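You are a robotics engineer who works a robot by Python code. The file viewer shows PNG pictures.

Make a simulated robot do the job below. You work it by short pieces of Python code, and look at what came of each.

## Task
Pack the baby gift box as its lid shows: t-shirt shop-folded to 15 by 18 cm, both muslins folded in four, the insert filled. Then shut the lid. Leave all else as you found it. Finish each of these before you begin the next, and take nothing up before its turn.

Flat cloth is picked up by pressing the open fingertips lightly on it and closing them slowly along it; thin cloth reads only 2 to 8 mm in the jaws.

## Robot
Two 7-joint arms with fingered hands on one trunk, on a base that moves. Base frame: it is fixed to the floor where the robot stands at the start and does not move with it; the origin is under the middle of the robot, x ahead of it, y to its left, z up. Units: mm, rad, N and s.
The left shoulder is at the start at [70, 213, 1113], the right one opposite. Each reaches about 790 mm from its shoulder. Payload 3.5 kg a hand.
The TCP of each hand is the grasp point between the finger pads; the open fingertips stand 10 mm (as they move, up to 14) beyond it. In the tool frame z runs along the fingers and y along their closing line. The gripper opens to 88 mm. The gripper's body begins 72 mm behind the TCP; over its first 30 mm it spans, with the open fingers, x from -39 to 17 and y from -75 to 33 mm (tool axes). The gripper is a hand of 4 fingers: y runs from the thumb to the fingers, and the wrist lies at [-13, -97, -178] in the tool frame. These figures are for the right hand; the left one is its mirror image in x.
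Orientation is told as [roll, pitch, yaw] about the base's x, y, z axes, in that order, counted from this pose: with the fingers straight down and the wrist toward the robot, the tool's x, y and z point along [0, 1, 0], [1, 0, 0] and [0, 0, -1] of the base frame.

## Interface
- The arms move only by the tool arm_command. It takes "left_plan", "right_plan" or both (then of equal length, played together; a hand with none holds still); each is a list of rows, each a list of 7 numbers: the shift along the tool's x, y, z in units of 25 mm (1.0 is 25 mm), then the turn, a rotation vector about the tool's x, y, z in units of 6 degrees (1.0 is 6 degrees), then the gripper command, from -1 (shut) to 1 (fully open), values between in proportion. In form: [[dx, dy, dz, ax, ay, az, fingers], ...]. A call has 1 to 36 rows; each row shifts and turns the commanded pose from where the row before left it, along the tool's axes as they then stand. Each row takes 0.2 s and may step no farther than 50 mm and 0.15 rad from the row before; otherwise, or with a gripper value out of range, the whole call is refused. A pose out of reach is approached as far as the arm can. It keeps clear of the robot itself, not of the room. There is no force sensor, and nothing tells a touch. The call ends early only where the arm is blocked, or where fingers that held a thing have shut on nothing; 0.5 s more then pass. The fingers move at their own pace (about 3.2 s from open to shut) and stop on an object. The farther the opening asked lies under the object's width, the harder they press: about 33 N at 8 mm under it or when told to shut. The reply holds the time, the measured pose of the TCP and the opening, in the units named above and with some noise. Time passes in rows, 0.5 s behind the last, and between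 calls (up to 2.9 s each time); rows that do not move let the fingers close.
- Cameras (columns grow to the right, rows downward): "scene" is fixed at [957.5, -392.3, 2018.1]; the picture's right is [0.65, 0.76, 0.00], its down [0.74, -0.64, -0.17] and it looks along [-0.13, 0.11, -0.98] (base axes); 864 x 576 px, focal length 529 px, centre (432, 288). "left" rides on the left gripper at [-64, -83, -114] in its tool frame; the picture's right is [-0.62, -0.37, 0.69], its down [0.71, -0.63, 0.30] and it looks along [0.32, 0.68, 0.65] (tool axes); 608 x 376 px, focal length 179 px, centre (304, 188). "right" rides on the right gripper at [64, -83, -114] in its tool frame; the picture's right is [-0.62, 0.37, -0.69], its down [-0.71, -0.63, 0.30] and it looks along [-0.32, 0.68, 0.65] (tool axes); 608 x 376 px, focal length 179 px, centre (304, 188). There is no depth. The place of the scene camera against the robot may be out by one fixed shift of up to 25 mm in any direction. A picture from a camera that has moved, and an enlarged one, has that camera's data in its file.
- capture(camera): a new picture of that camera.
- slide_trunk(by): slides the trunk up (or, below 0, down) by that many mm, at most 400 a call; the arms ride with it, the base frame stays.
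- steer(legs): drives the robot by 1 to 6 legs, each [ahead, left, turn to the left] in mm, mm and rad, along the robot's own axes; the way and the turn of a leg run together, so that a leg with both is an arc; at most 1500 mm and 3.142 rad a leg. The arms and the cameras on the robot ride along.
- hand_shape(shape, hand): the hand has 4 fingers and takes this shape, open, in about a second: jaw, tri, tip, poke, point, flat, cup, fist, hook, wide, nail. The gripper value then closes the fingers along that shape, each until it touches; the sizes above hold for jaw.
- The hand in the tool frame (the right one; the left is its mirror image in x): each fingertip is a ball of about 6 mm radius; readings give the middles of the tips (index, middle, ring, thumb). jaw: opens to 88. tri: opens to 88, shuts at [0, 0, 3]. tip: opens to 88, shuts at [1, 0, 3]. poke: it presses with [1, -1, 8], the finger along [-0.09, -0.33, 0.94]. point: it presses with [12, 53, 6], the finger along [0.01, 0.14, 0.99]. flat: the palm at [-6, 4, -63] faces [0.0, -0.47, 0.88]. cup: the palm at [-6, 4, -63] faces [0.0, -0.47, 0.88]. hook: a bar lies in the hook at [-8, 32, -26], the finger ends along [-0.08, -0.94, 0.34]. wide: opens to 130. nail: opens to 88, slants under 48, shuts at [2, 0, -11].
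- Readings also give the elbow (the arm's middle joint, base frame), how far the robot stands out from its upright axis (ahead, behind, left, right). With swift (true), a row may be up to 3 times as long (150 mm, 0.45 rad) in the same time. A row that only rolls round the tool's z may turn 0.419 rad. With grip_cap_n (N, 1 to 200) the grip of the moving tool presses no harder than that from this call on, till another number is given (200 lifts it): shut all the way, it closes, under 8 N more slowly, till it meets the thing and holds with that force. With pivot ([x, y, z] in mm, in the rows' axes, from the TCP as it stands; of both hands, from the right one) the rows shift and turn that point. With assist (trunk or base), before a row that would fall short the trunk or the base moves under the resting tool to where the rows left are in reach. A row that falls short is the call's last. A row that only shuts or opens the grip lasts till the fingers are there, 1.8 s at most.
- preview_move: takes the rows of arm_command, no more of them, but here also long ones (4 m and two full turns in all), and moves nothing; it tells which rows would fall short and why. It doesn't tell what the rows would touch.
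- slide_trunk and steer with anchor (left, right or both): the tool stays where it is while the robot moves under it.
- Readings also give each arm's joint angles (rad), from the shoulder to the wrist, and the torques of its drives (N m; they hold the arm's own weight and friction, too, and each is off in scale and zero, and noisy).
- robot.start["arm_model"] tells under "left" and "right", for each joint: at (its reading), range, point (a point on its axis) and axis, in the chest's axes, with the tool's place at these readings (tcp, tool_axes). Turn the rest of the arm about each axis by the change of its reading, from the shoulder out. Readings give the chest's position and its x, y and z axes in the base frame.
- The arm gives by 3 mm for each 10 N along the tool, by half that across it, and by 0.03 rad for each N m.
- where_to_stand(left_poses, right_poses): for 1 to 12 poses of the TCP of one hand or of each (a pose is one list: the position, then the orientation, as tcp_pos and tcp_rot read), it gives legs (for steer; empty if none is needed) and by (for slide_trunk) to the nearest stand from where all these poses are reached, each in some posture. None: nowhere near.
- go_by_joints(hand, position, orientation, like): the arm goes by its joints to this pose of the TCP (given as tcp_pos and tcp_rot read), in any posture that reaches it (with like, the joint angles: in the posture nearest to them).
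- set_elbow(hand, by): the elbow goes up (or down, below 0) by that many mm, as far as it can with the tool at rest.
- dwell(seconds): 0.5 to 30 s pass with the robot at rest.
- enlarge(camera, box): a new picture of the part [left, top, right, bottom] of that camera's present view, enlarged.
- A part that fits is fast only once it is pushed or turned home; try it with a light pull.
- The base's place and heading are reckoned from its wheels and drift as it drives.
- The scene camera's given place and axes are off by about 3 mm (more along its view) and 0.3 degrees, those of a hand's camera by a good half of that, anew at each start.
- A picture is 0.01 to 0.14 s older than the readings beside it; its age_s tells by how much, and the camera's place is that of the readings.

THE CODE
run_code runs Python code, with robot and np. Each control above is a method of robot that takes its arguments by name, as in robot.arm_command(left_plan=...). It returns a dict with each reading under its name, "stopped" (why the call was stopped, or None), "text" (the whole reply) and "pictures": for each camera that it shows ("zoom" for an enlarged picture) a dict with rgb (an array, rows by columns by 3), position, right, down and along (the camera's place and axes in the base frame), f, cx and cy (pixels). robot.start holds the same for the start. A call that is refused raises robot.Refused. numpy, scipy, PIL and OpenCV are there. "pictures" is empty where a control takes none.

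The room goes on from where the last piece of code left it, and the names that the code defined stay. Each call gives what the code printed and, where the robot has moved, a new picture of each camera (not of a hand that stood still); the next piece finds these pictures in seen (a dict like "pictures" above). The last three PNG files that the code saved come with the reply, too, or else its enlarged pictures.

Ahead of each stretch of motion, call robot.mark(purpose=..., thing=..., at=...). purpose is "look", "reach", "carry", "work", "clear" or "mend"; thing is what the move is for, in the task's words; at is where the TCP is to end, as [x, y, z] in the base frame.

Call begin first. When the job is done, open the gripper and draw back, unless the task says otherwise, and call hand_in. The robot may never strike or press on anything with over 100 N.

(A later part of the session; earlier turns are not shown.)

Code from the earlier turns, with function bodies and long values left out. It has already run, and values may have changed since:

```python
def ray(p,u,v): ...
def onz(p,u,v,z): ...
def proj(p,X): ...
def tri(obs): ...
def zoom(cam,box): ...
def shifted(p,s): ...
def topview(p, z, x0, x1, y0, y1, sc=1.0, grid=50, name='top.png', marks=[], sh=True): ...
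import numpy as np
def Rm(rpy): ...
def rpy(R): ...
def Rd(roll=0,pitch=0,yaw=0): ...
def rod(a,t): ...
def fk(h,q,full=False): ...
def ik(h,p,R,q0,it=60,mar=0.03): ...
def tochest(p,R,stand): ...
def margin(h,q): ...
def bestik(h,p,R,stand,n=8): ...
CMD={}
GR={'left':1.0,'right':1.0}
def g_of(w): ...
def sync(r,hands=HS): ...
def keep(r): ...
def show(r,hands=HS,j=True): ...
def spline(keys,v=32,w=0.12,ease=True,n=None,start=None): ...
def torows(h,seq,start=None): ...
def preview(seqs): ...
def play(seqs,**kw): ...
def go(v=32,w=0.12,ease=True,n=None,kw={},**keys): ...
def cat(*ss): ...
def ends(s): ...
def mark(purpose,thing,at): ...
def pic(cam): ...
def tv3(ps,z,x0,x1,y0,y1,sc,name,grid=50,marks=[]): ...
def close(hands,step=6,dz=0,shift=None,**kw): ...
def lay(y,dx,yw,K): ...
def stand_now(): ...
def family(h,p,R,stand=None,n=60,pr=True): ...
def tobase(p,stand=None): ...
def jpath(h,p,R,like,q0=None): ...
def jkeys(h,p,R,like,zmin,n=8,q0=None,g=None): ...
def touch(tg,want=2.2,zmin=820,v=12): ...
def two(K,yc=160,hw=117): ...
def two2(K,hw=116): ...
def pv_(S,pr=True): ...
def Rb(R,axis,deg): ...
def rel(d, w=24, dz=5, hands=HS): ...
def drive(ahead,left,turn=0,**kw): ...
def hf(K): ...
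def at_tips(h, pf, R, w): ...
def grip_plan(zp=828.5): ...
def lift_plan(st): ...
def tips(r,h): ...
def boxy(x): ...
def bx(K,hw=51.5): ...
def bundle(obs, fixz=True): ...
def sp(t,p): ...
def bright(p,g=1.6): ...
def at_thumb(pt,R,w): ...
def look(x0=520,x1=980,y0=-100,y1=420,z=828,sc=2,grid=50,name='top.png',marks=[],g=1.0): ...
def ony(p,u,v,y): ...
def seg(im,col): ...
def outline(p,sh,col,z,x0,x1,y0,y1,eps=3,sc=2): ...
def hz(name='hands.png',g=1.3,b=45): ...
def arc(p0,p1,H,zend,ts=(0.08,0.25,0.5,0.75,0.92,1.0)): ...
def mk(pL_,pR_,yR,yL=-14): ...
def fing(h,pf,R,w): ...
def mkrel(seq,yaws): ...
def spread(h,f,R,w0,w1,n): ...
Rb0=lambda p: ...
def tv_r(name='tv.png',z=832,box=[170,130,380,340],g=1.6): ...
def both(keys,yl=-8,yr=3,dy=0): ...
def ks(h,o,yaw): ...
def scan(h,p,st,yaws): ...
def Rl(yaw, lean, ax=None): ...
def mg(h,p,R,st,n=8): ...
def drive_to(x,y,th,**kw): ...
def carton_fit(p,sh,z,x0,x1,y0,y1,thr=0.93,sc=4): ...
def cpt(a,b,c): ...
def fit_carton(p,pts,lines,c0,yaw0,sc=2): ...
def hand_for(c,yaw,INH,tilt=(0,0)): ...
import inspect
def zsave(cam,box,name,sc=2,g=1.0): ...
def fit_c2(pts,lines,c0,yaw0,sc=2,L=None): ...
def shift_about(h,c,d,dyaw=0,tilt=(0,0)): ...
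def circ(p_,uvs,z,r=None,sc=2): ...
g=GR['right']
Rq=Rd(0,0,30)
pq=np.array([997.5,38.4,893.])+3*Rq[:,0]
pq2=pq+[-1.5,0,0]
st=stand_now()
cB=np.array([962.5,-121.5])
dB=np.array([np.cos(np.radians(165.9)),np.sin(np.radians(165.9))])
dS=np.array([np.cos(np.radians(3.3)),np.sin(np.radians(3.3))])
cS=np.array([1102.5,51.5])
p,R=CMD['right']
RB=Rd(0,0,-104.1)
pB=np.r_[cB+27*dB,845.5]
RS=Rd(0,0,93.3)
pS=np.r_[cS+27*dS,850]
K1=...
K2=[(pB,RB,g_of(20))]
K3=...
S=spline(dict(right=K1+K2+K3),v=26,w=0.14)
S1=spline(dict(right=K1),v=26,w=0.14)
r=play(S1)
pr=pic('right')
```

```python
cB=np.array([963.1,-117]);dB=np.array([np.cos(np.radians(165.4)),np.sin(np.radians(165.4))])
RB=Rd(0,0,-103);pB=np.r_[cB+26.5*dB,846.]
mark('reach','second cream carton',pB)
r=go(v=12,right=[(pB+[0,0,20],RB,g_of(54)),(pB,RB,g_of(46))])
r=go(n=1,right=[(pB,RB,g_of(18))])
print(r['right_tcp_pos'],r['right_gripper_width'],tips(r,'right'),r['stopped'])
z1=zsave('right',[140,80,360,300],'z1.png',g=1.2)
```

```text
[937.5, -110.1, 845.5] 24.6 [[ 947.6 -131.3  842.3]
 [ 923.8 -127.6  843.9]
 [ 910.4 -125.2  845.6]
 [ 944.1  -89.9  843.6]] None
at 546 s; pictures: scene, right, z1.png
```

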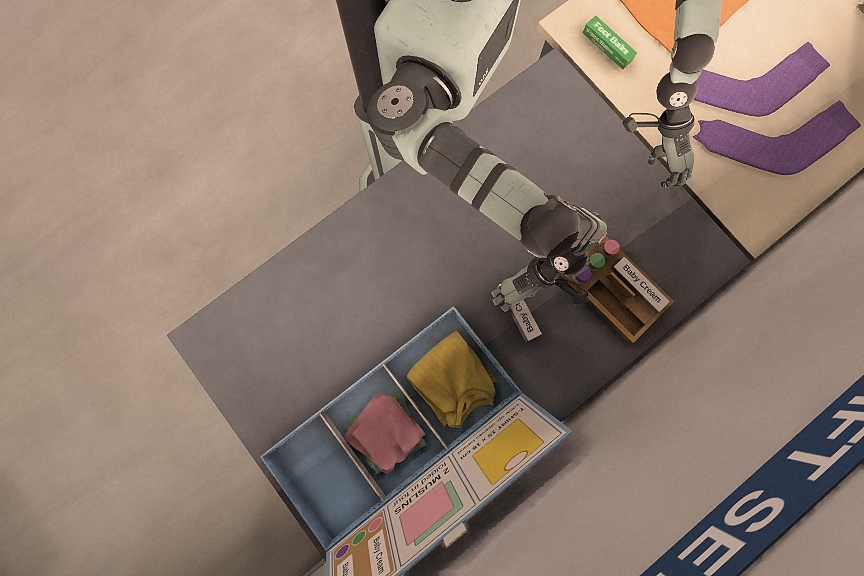

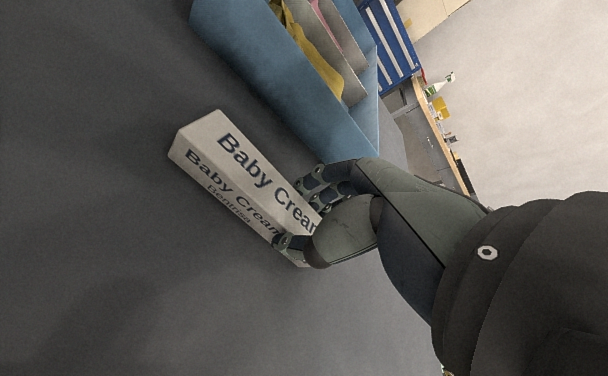

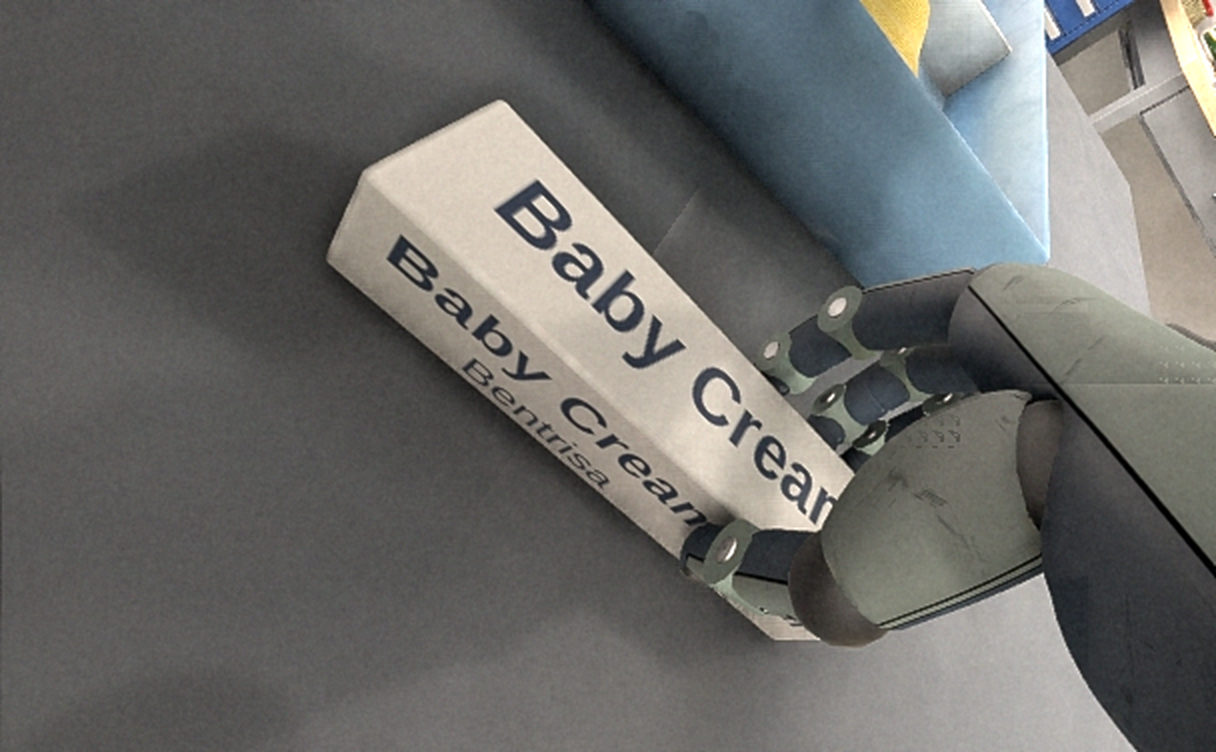

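```python
g=GR['right']
RS=Rd(0,0,94.9);pS=np.r_[cS+26.5*dS,850]
mark('carry','second cream carton into the right slot',pS+[0,0,48])
K3=[(pB+[0,0,28],RB,g),(pB+[22,8,78],Rd(0,0,-72),g),([1030,-62,938],Rd(0,0,0),g),([1108,15,930],Rd(0,0,72),g),(pS+[0,0,48],RS,g)]
S=spline(dict(right=K3),v=20,w=0.11)
if pv_(S): r=play(S)
print(r['right_tcp_pos'],r['right_gripper_width'],tips(r,'right'),r['stopped'])
z1=zsave('right',[150,95,270,185],'z1.png',g=1.2)
z2=zsave('right',[230,215,350,320],'z2.png',g=1.4)
z3=zsave('left',[290,0,450,110],'z3.png',g=1.2)
```

```text
35 rows: every row is in reach
[1128.4, 52.2, 898.1] 24.2 [[1120.1   71.4  895.2]
 [1137.    72.9  895.2]
 [1149.7   72.3  898.4]
 [1129.8   31.4  896.2]] None
at 554 s; pictures: scene, right, z1.png, z2.png, z3.png
```

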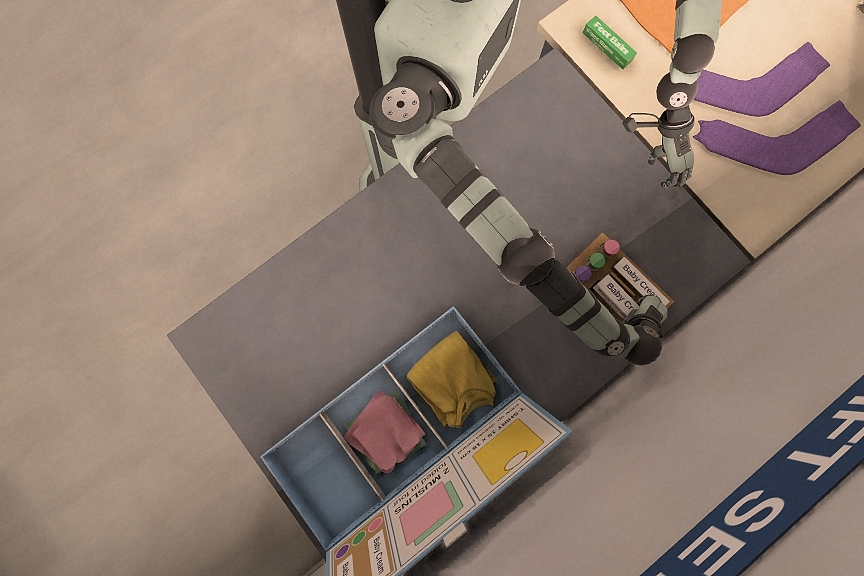

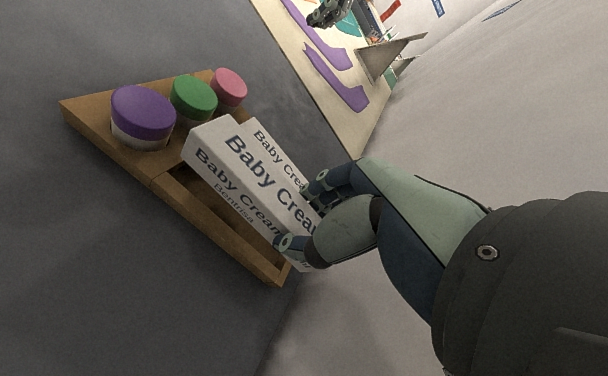

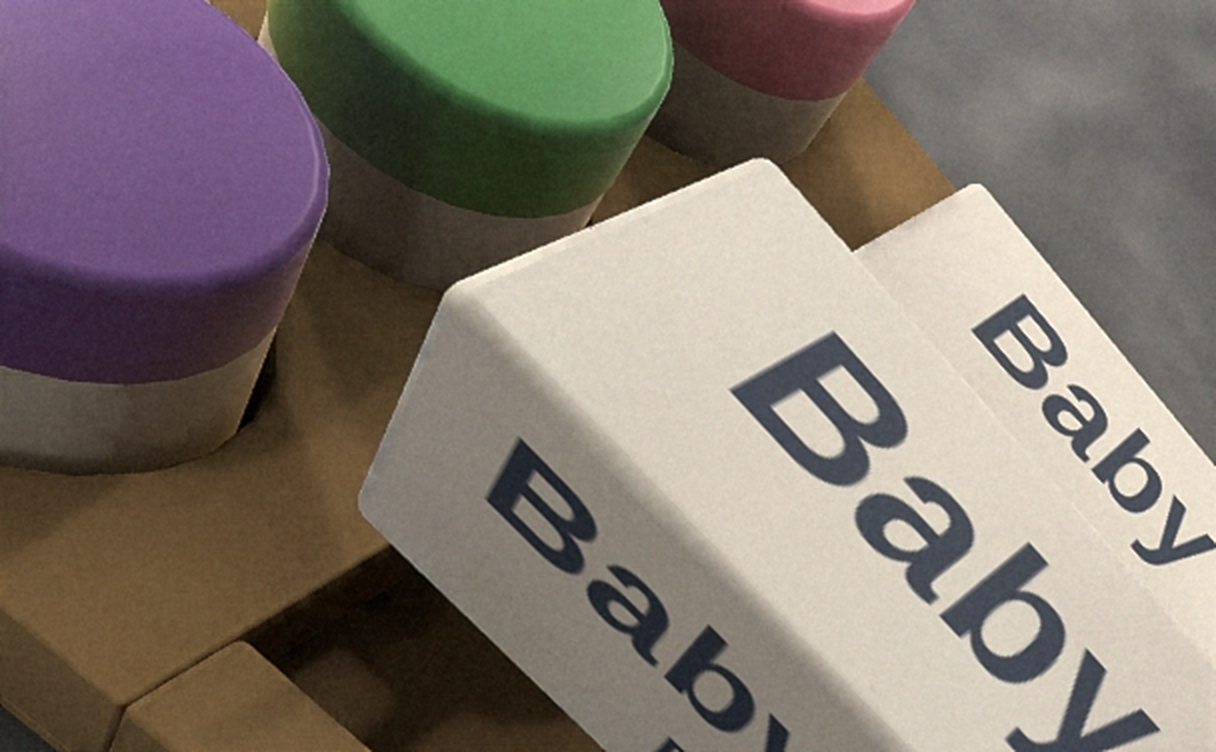

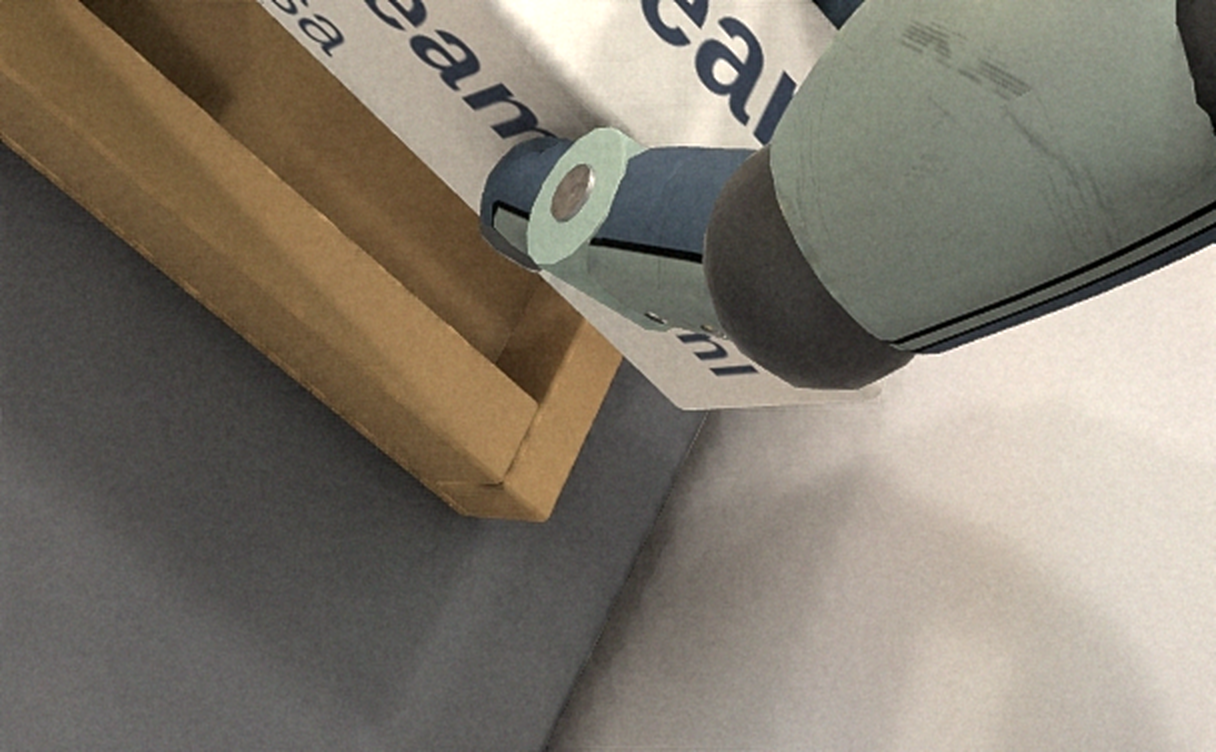

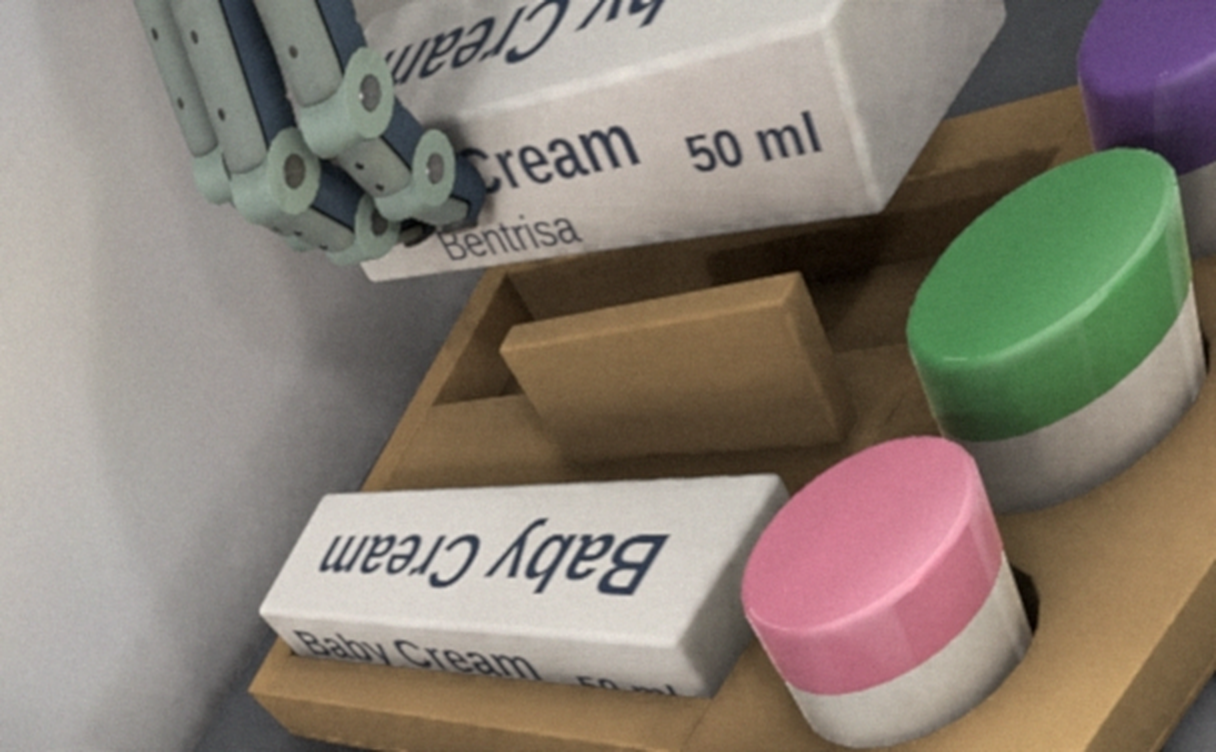

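```python
c,Rc=fit_c2([(z1,(-1,1,1),(769,151)),(z1,(-1,-1,1),(446,286)),(z1,(-1,-1,-1),(355,510)),(z2,(1,-1,-1),(684,411))],
  [(z1,(-1,1,1),(1,1,1),(1100,535)),(z1,(-1,-1,-1),(1,-1,-1),(602,752)),(z2,(-1,-1,-1),(1,-1,-1),(255,0)),(z2,(1,-1,-1),(1,-1,1),(860,404)),(z1,(-1,-1,1),(1,-1,1),(905,752))],(1102,51,888),3.3)
for k in [(-1,-1,-1),(1,-1,-1),(-1,1,-1),(1,1,-1)]: print(k,(c+Rc@cpt(*k)).round(1))
A=onz(z1,243/2,639/2,841.5);B=onz(z2,538/2,404/2,841.5);print('slot near right',A,'far right',B,np.degrees(np.arctan2(*(B-A)[1::-1])),np.linalg.norm(B-A))
cl,Rcl=fit_c2([(z3,(-1,1,1),(829,30)),(z3,(-1,1,-1),(881,214)),(z3,(-1,-1,-1),(1007,18)),(z3,(1,1,-1),(372,282))],[(z3,(-1,1,1),(1,1,1),(470,116))],(1102,51,888),3.3)
for n,uv in [('R far-left',(432,405)),('R far-right',(503,273)),('R left edge',(900,347))]:
    print(n,onz(z3,uv[0]/2,uv[1]/2,845.5).round(1))
```

```text
res [ 0.1   0.42 -0.    0.02 -0.31 -0.17  0.03  0.35  0.62  0.24  0.02  0.4  -0.49]
c [1102.3   51.1  890.2] rpy [-0.91 -3.47  0.96]
(-1, -1, -1) [1034.3   32.7  869.3]
(1, -1, -1) [1172.8   35.   877.7]
(-1, 1, -1) [1033.8   66.7  868.8]
(1, 1, -1) [1172.3   69.   877.2]
slot near right [1033.5   28.8  841.5] far right [1175.3    38.06  841.5 ] 3.7375084440661968 142.10020689277204
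res [-0.15 -0.2   0.25  0.13 -0.1   0.05 -0.05 -0.21  0.22]
c [1102.1   56.   892.6] rpy [-1.07 -3.76  2.02]
R far-left [1171.8   80.7  845.5]
R far-right [1176.5   43.   845.5]
R left edge [1036.    73.4  845.5]
at 554 s; pictures: none, as the robot has not moved
```

```python
p,R=shift_about('right',c,(1.0,1.2,-26.5),2.1,(0.9,3.5))
mark('carry','second cream carton into the right slot',p)
S=spline(dict(right=[(p,R,g)]),v=10)
if pv_(S): r=play(S)
print(r['right_tcp_pos'],r['right_gripper_width'],tips(r,'right'),r['stopped'])
z1=zsave('right',[150,105,270,195],'z1.png',g=1.3)
z2=zsave('right',[230,215,350,320],'z2.png',g=1.4)
z3=zsave('left',[290,0,450,110],'z3.png',g=1.2)
```

```text
5 rows: every row is in reach
[1132.1, 55.2, 868.9] 24.2 [[1122.8   74.1  866.9]
 [1139.6   76.3  865.9]
 [1152.5   76.2  868.3]
 [1134.3   34.6  866.5]] None
at 556 s; pictures: scene, right, z1.png, z2.png, z3.png
```

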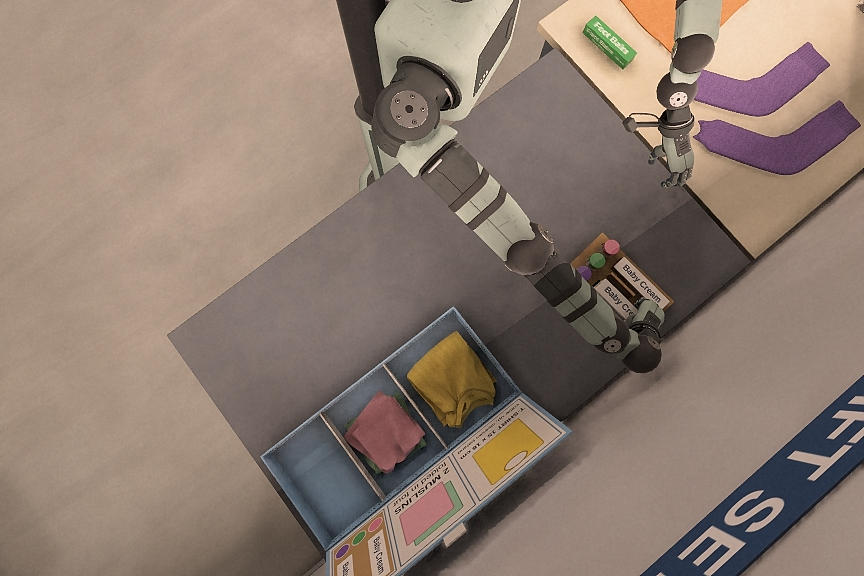

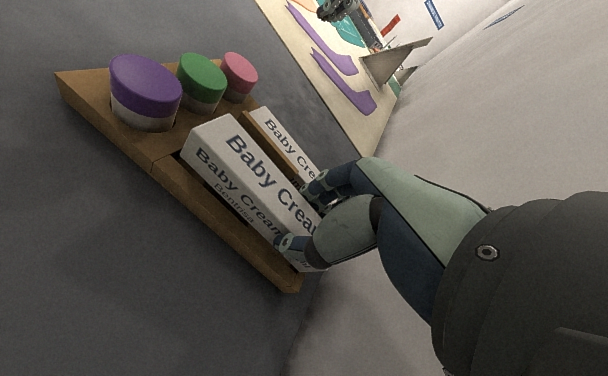

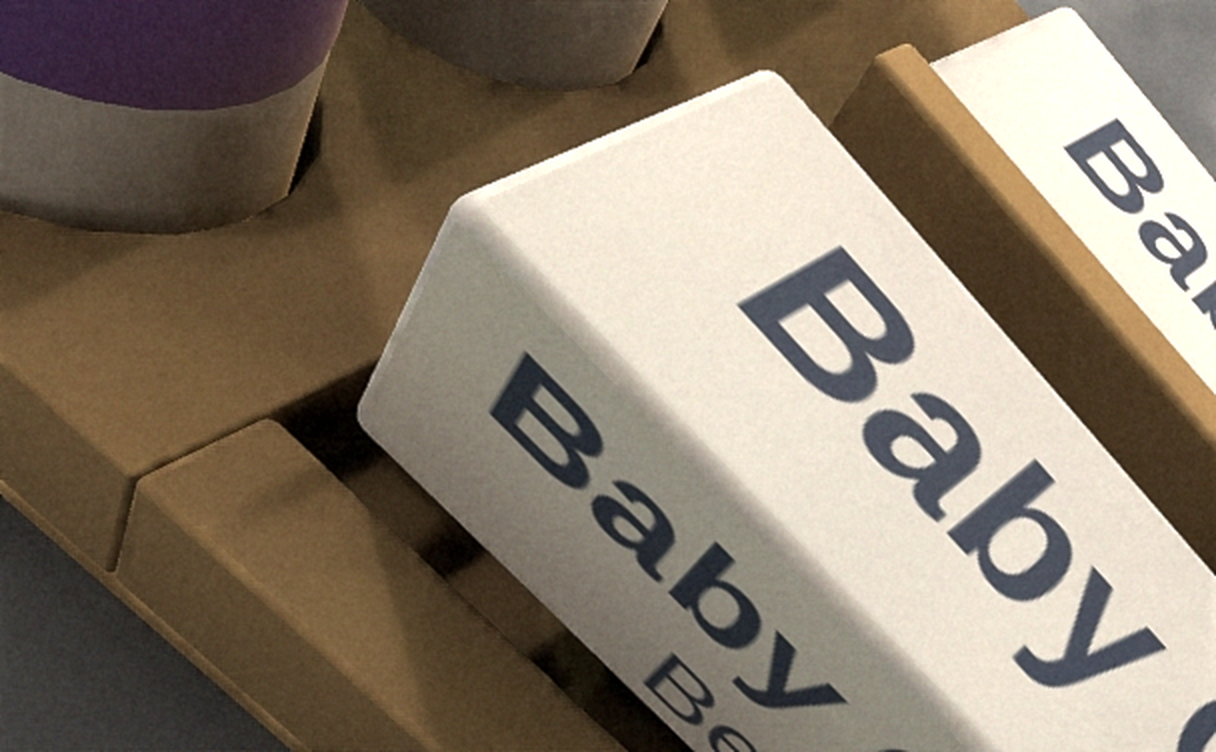

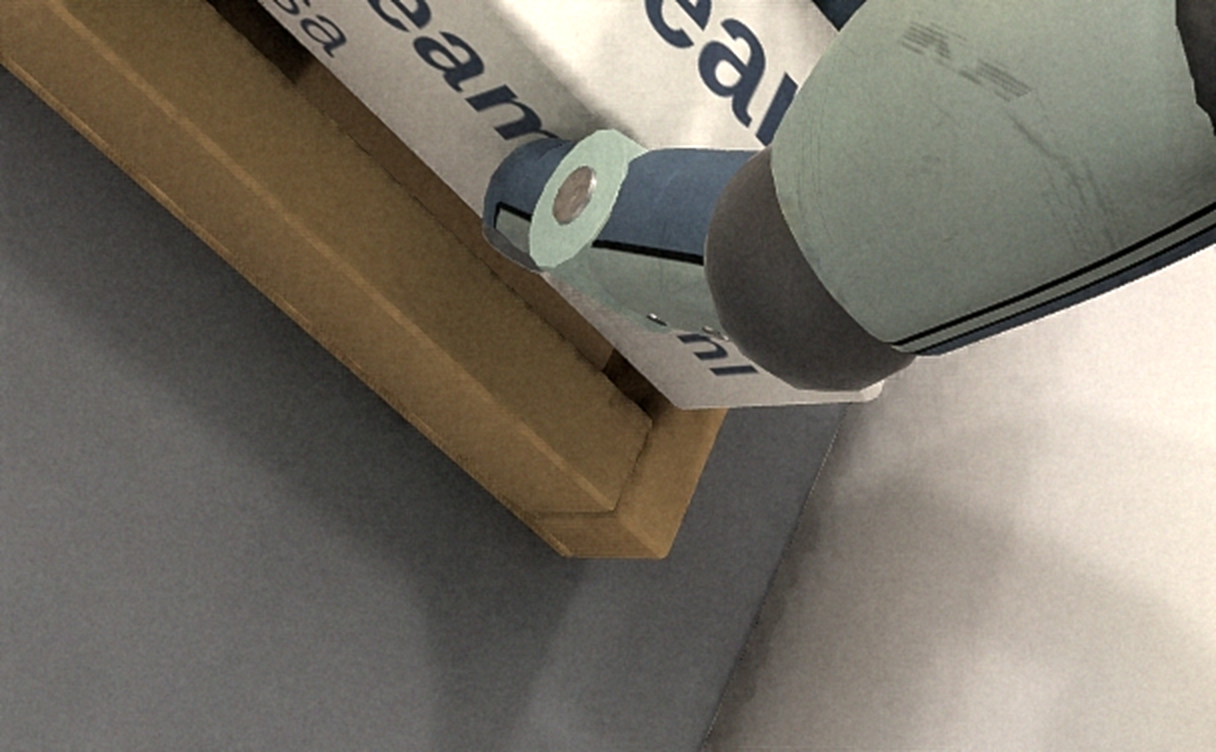

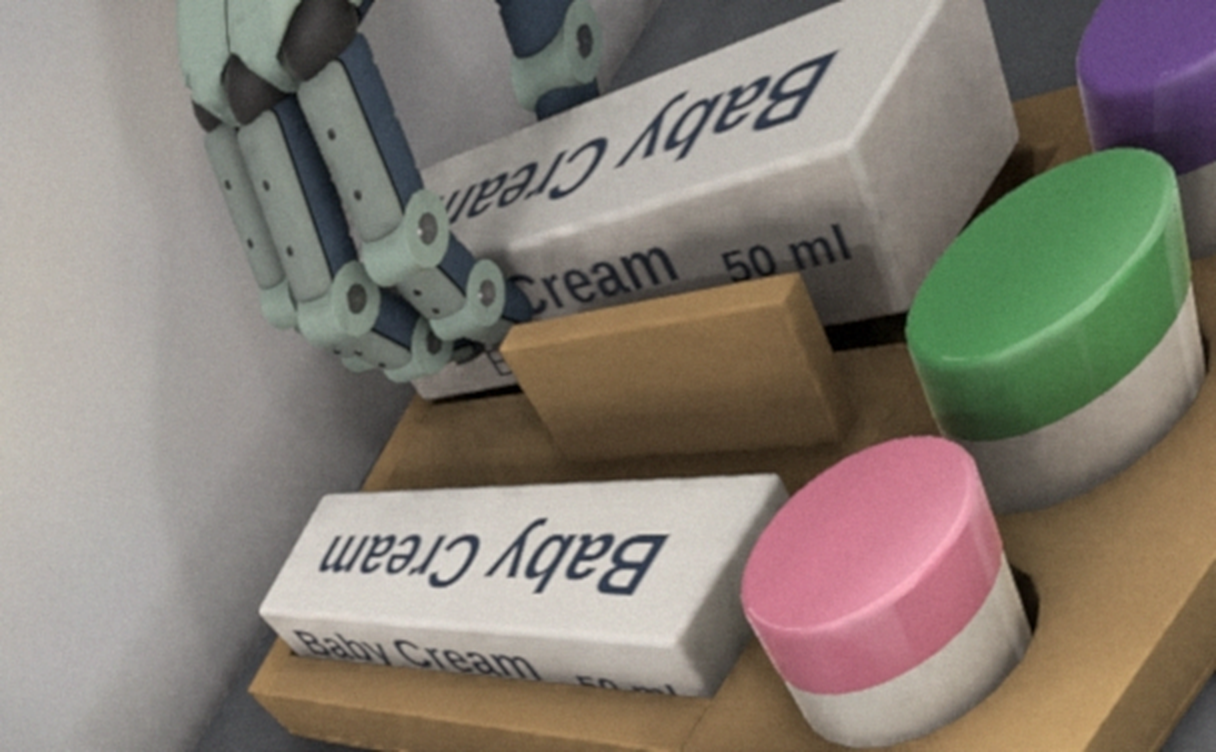

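```python
c,Rc=fit_c2([(z1,(-1,1,1),(775,63)),(z1,(-1,-1,1),(454,198)),(z1,(-1,-1,-1),(354,422)),(z2,(1,-1,-1),(681,410))],
  [(z1,(-1,1,1),(1,1,1),(1216,568)),(z1,(-1,-1,-1),(1,-1,-1),(692,752)),(z2,(-1,-1,-1),(1,-1,-1),(255,0)),(z2,(1,-1,-1),(1,-1,1),(860,402)),(z1,(-1,-1,1),(1,-1,1),(1000,752))],(1102,51,863),3.3)
for k in [(-1,-1,-1),(1,-1,-1),(-1,1,-1),(1,1,-1)]: print(k,(c+Rc@cpt(*k)).round(1))
A=onz(z1,273/2,418/2,841.5);B=onz(z2,652/2,419/2,841.5);print('slot near right',A,'far right',B,np.degrees(np.arctan2(*(B-A)[1::-1])),np.linalg.norm(B-A))
cl,Rcl=fit_c2([(z3,(-1,1,1),(851,149)),(z3,(-1,-1,-1),(1020,140)),(z3,(1,1,-1),(424,401))],[(z3,(-1,1,1),(1,1,1),(510,243)),(z3,(-1,1,-1),(1,1,-1),(880,317)),(z3,(-1,-1,1),(1,-1,1),(905,0)),(z3,(-1,-1,1),(1,-1,1),(425,169)),(z3,(-1,1,1),(-1,1,-1),(897,300))],(1102,51,866),3.3)
for k in [(-1,-1,-1),(1,-1,-1),(-1,1,-1),(1,1,-1)]: print(k,(cl+Rcl@cpt(*k)).round(1))
```

```text
res [ 0.23  0.3   0.19 -0.13 -0.42 -0.28  0.38  0.25 -0.01  0.2   0.24  0.38 -0.76]
c [1105.9   53.1  863.1] rpy [-0.43  0.81  3.8 ]
(-1, -1, -1) [1037.6   31.4  847.3]
(1, -1, -1) [1176.1   40.6  845.3]
(-1, 1, -1) [1035.3   65.3  847. ]
(1, 1, -1) [1173.8   74.5  845. ]
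slot near right [1032.84   29.19  841.5 ] far right [1174.73   38.73  841.5 ] 3.845970442302616 142.20725068163682
res [ 0.25  0.1  -0.72  1.2   0.33 -0.52  0.68  0.39 -1.75  0.08  0.68]
c [1109.2   55.3  862. ] rpy [1.9  0.43 4.4 ]
(-1, -1, -1) [1041.1   33.5  845. ]
(1, -1, -1) [1179.5   44.2  844. ]
(-1, 1, -1) [1038.5   67.4  846.1]
(1, 1, -1) [1176.9   78.1  845.1]
at 556 s; pictures: none, as the robot has not moved
```

```python
p,R=shift_about('right',c,(-3.0,-0.2,0),0,(0,-0.5))
mark('carry','second cream carton into the right slot',p+[0,0,-18])
S=spline(dict(right=[(p+[0,0,-1],R,g),(p+[0,0,-8],R,g),(p+[0,0,-18],R,g)]),v=5)
if pv_(S): r=play(S)
print(r['right_tcp_pos'],r['right_gripper_width'],tips(r,'right'),r['stopped'])
z1=zsave('right',[140,80,360,300],'z1.png',g=1.3)
z3=zsave('left',[290,0,450,110],'z3.png',g=1.2)
```

```text
6 rows: every row is in reach
[1128.8, 55.2, 852.8] 24.2 [[1119.5   74.1  850.6]
 [1136.4   76.3  849.7]
 [1149.2   76.2  852.2]
 [1131.    34.6  850.5]] None
at 557 s; pictures: scene, right, z1.png, z3.png
```

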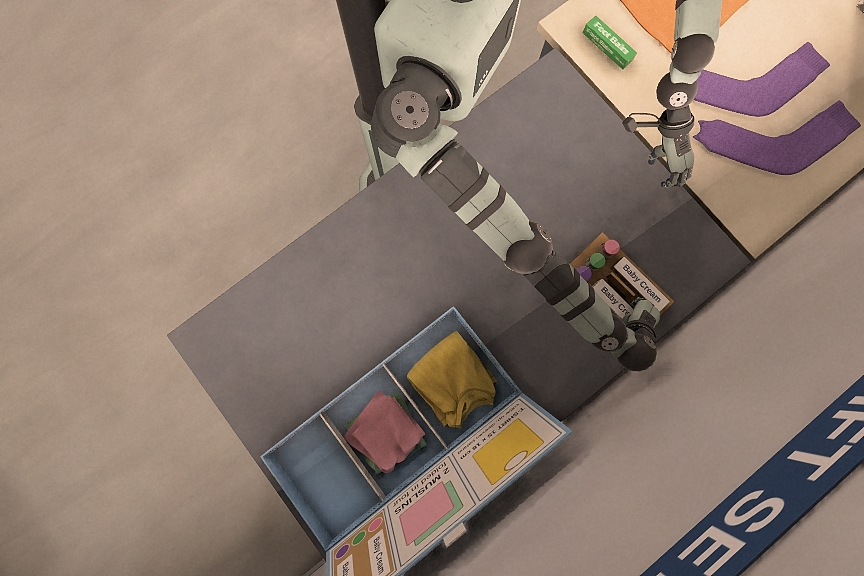

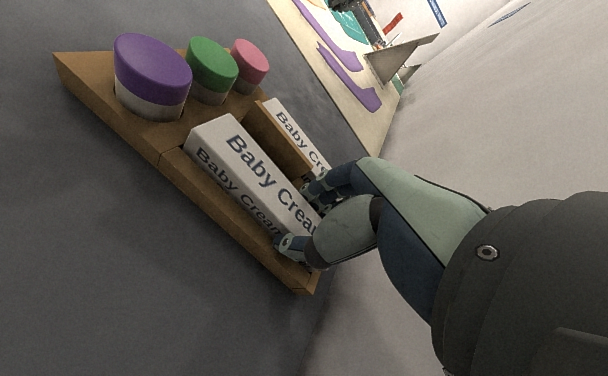

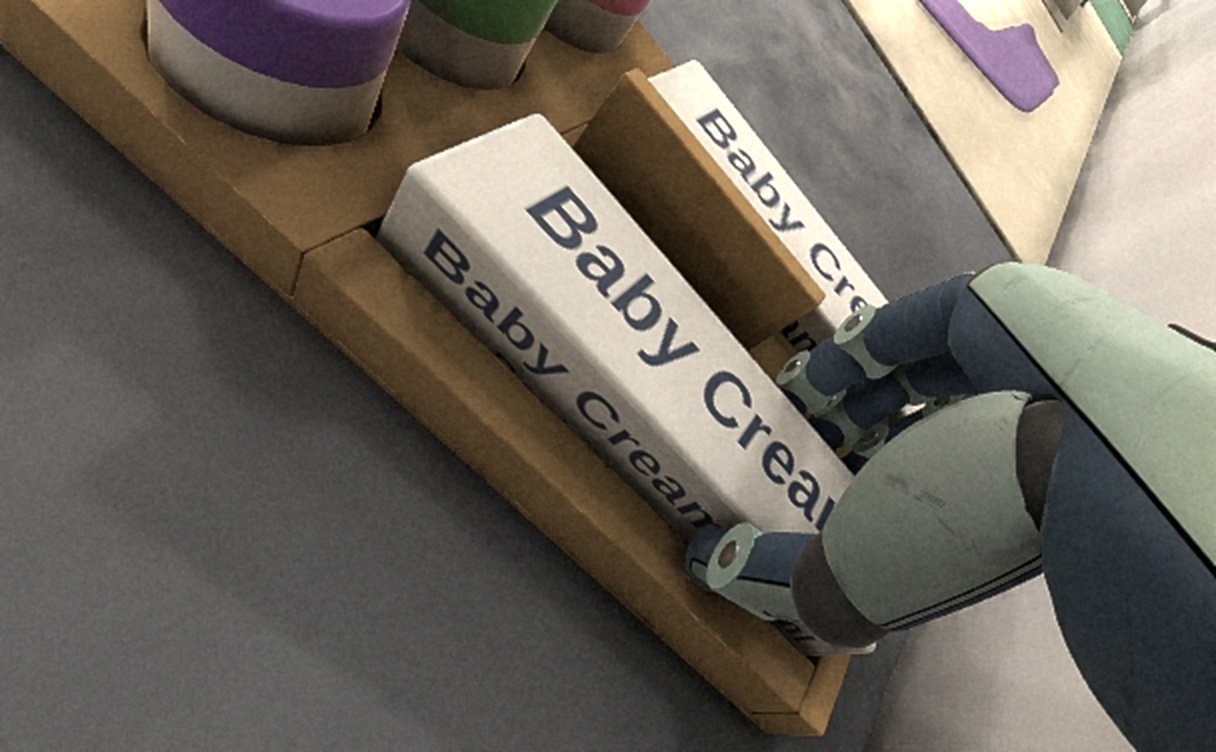

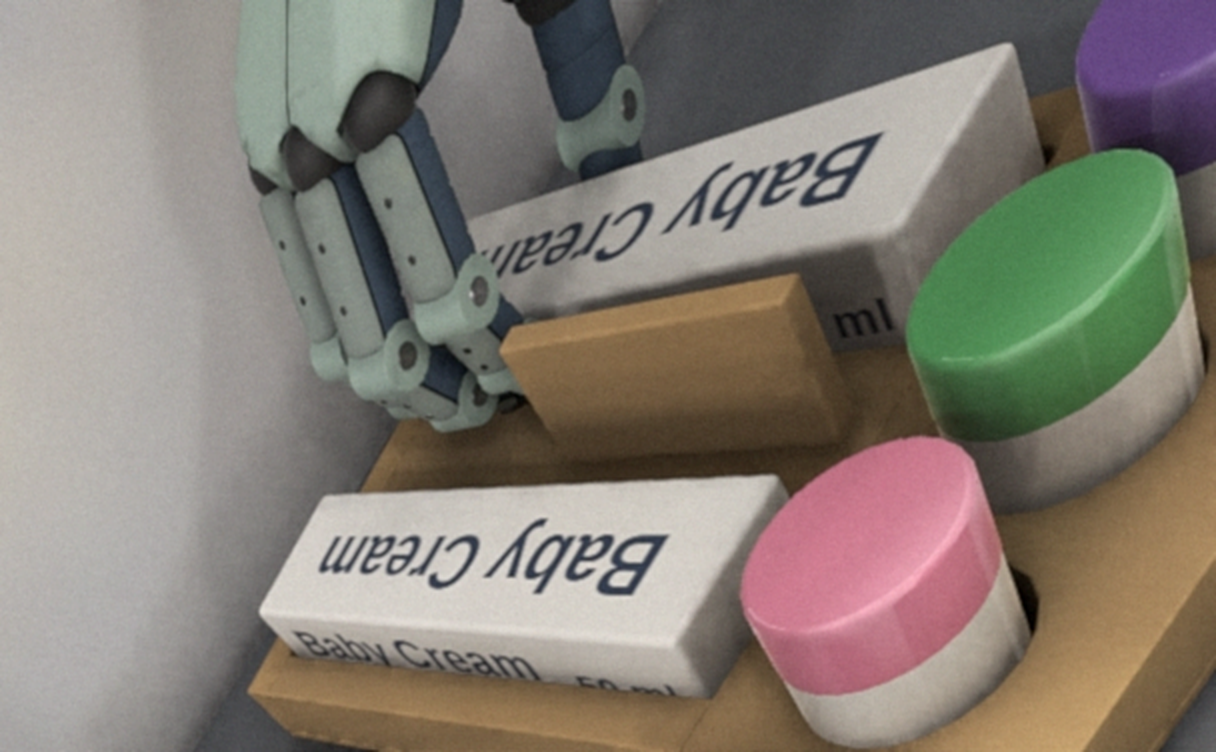

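```python
p,R=CMD['right']
mark('clear','second cream carton',p+[0,0,40])
r=go(n=3,right=[(p,R,g_of(38))])
RH=Rd(0,0,93.5);pH=np.array([1057,86,866.])
mark('reach','handle of the insert',pH+[0,0,30])
S=spline(dict(right=[(p+[1,0,26],R,g_of(38)),(p+[-22,12,52],Rd(0,0,94.5),g_of(34)),(pH+[6,-2,40],RH,g_of(30)),(pH+[0,0,28],RH,g_of(30))]),v=20)
if pv_(S): r=play(S)
print(r['right_tcp_pos'],r['right_gripper_width'],tips(r,'right'),r['stopped'])
z1=zsave('right',[180,130,380,320],'z1.png',g=1.3)
z3=zsave('left',[290,0,470,120],'z3.png',g=1.2)
pr=pic('right');topview(bright(pr,1.3),876,1000,1140,30,140,5,grid=10,name='t.png',sh=False)
```

```text
8 rows: every row is in reach
[1056.0, 86.5, 893.5] 30.2 [[1049.7  107.1  889.3]
 [1064.1  108.7  890.7]
 [1076.9  109.6  893.2]
 [1057.7   65.6  891.3]] None
at 561 s; pictures: scene, right, z1.png, z3.png, t.png
```

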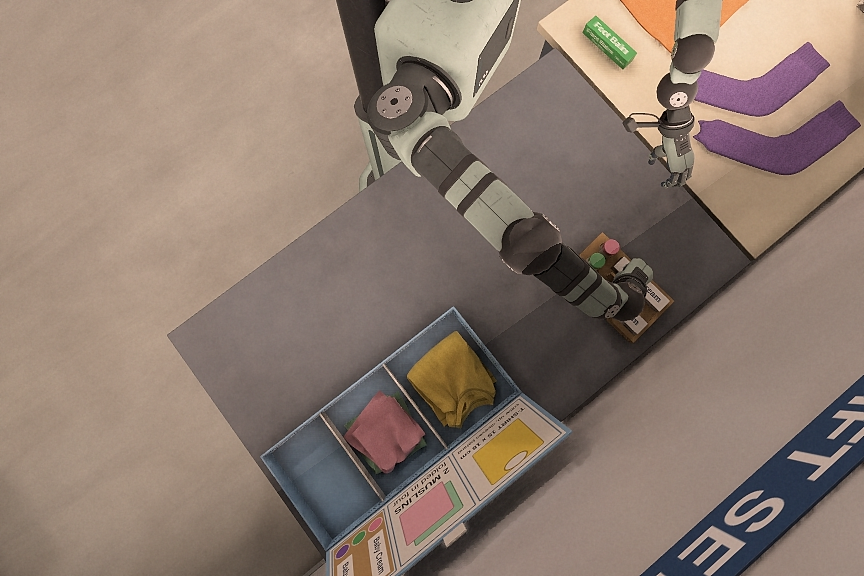

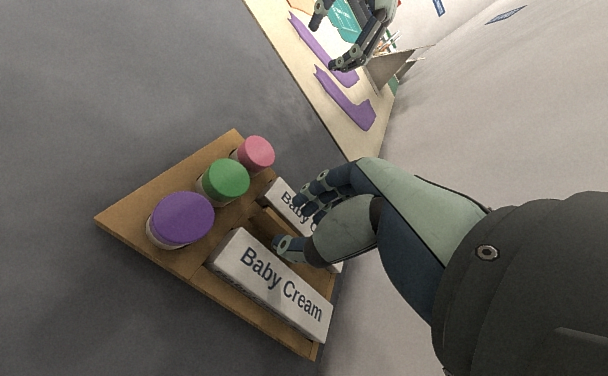

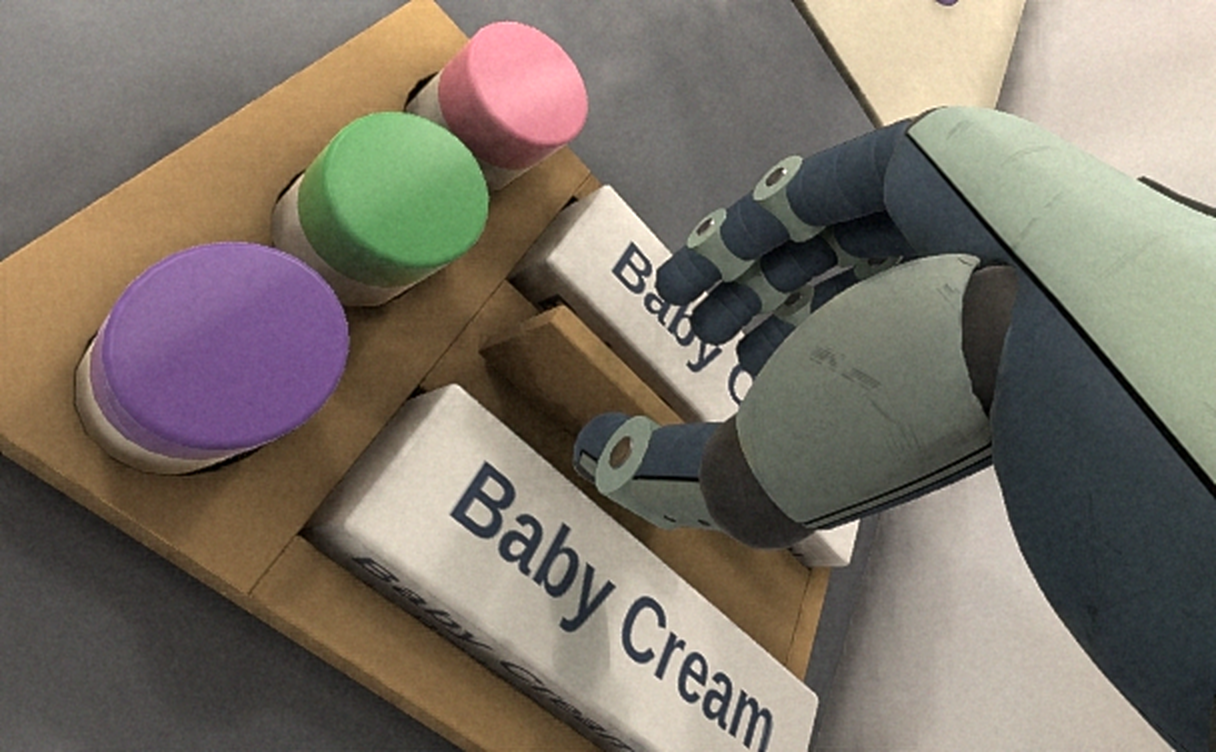

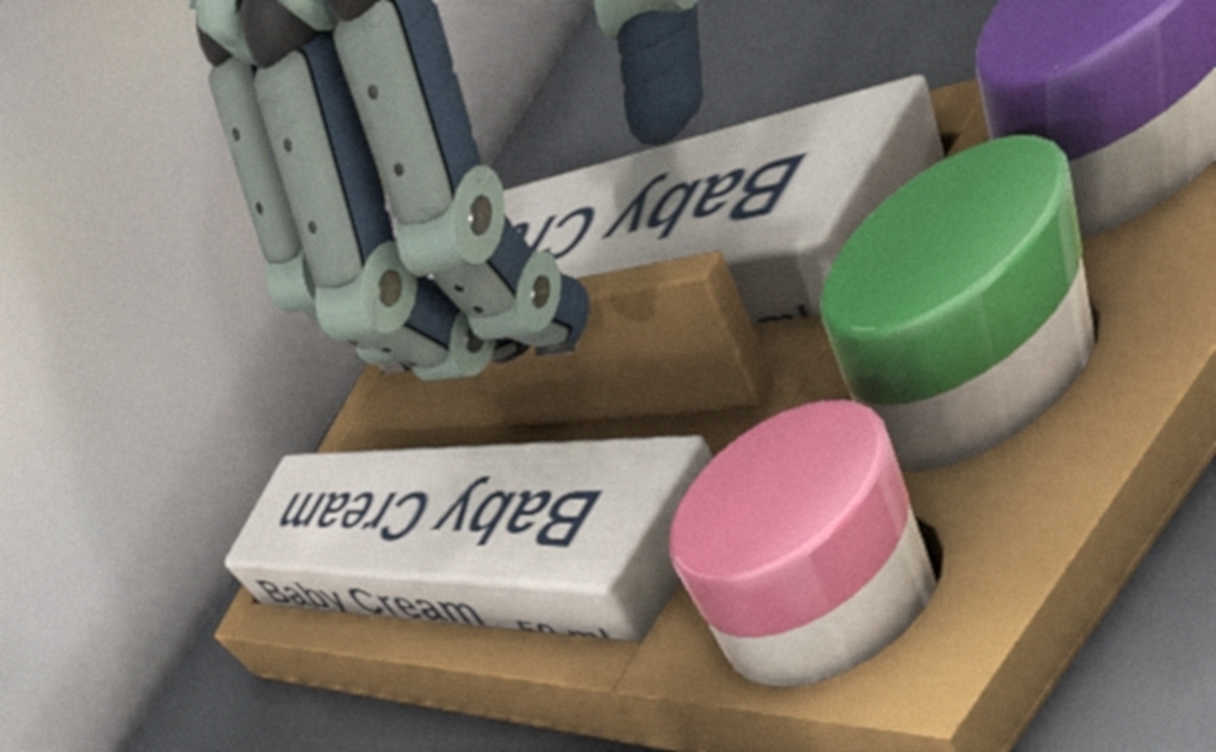

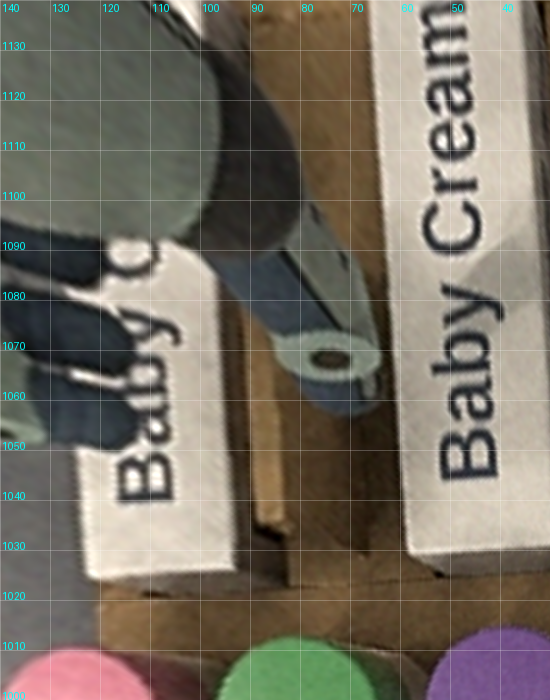

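```python
pH=np.array([1058,85.8,868.])
mark('reach','handle of the insert',pH)
r=go(v=8,right=[(pH+[0,0,16],RH,g_of(20)),(pH,RH,g_of(16))])
print(r['right_tcp_pos'],r['right_gripper_width'],tips(r,'right'),r['stopped'])
r=go(n=1,right=[(pH,RH,-1)])
print(r['right_tcp_pos'],r['right_gripper_width'],tips(r,'right'),r['stopped'],r['right_joint torques'])
z1=zsave('right',[180,130,380,320],'z1.png',g=1.3)
z3=zsave('left',[290,0,470,120],'z3.png',g=1.2)
```

```text
[1058.0, 85.7, 868.3] 16.5 [[1052.1   98.9  865.2]
 [1066.   100.6  863.3]
 [1080.2  100.6  868.5]
 [1058.6   70.9  866.6]] None
[1057.9, 85.4, 867.9] 1.6 [[1052.8   90.6  865. ]
 [1065.7   92.   866.3]
 [1080.4   92.7  867.3]
 [1057.5   79.1  865.8]] None [14.47, 0.26, 2.75, -3.43, -0.68, -0.12, 0.1]
at 564 s; pictures: scene, right, z1.png, z3.png
```

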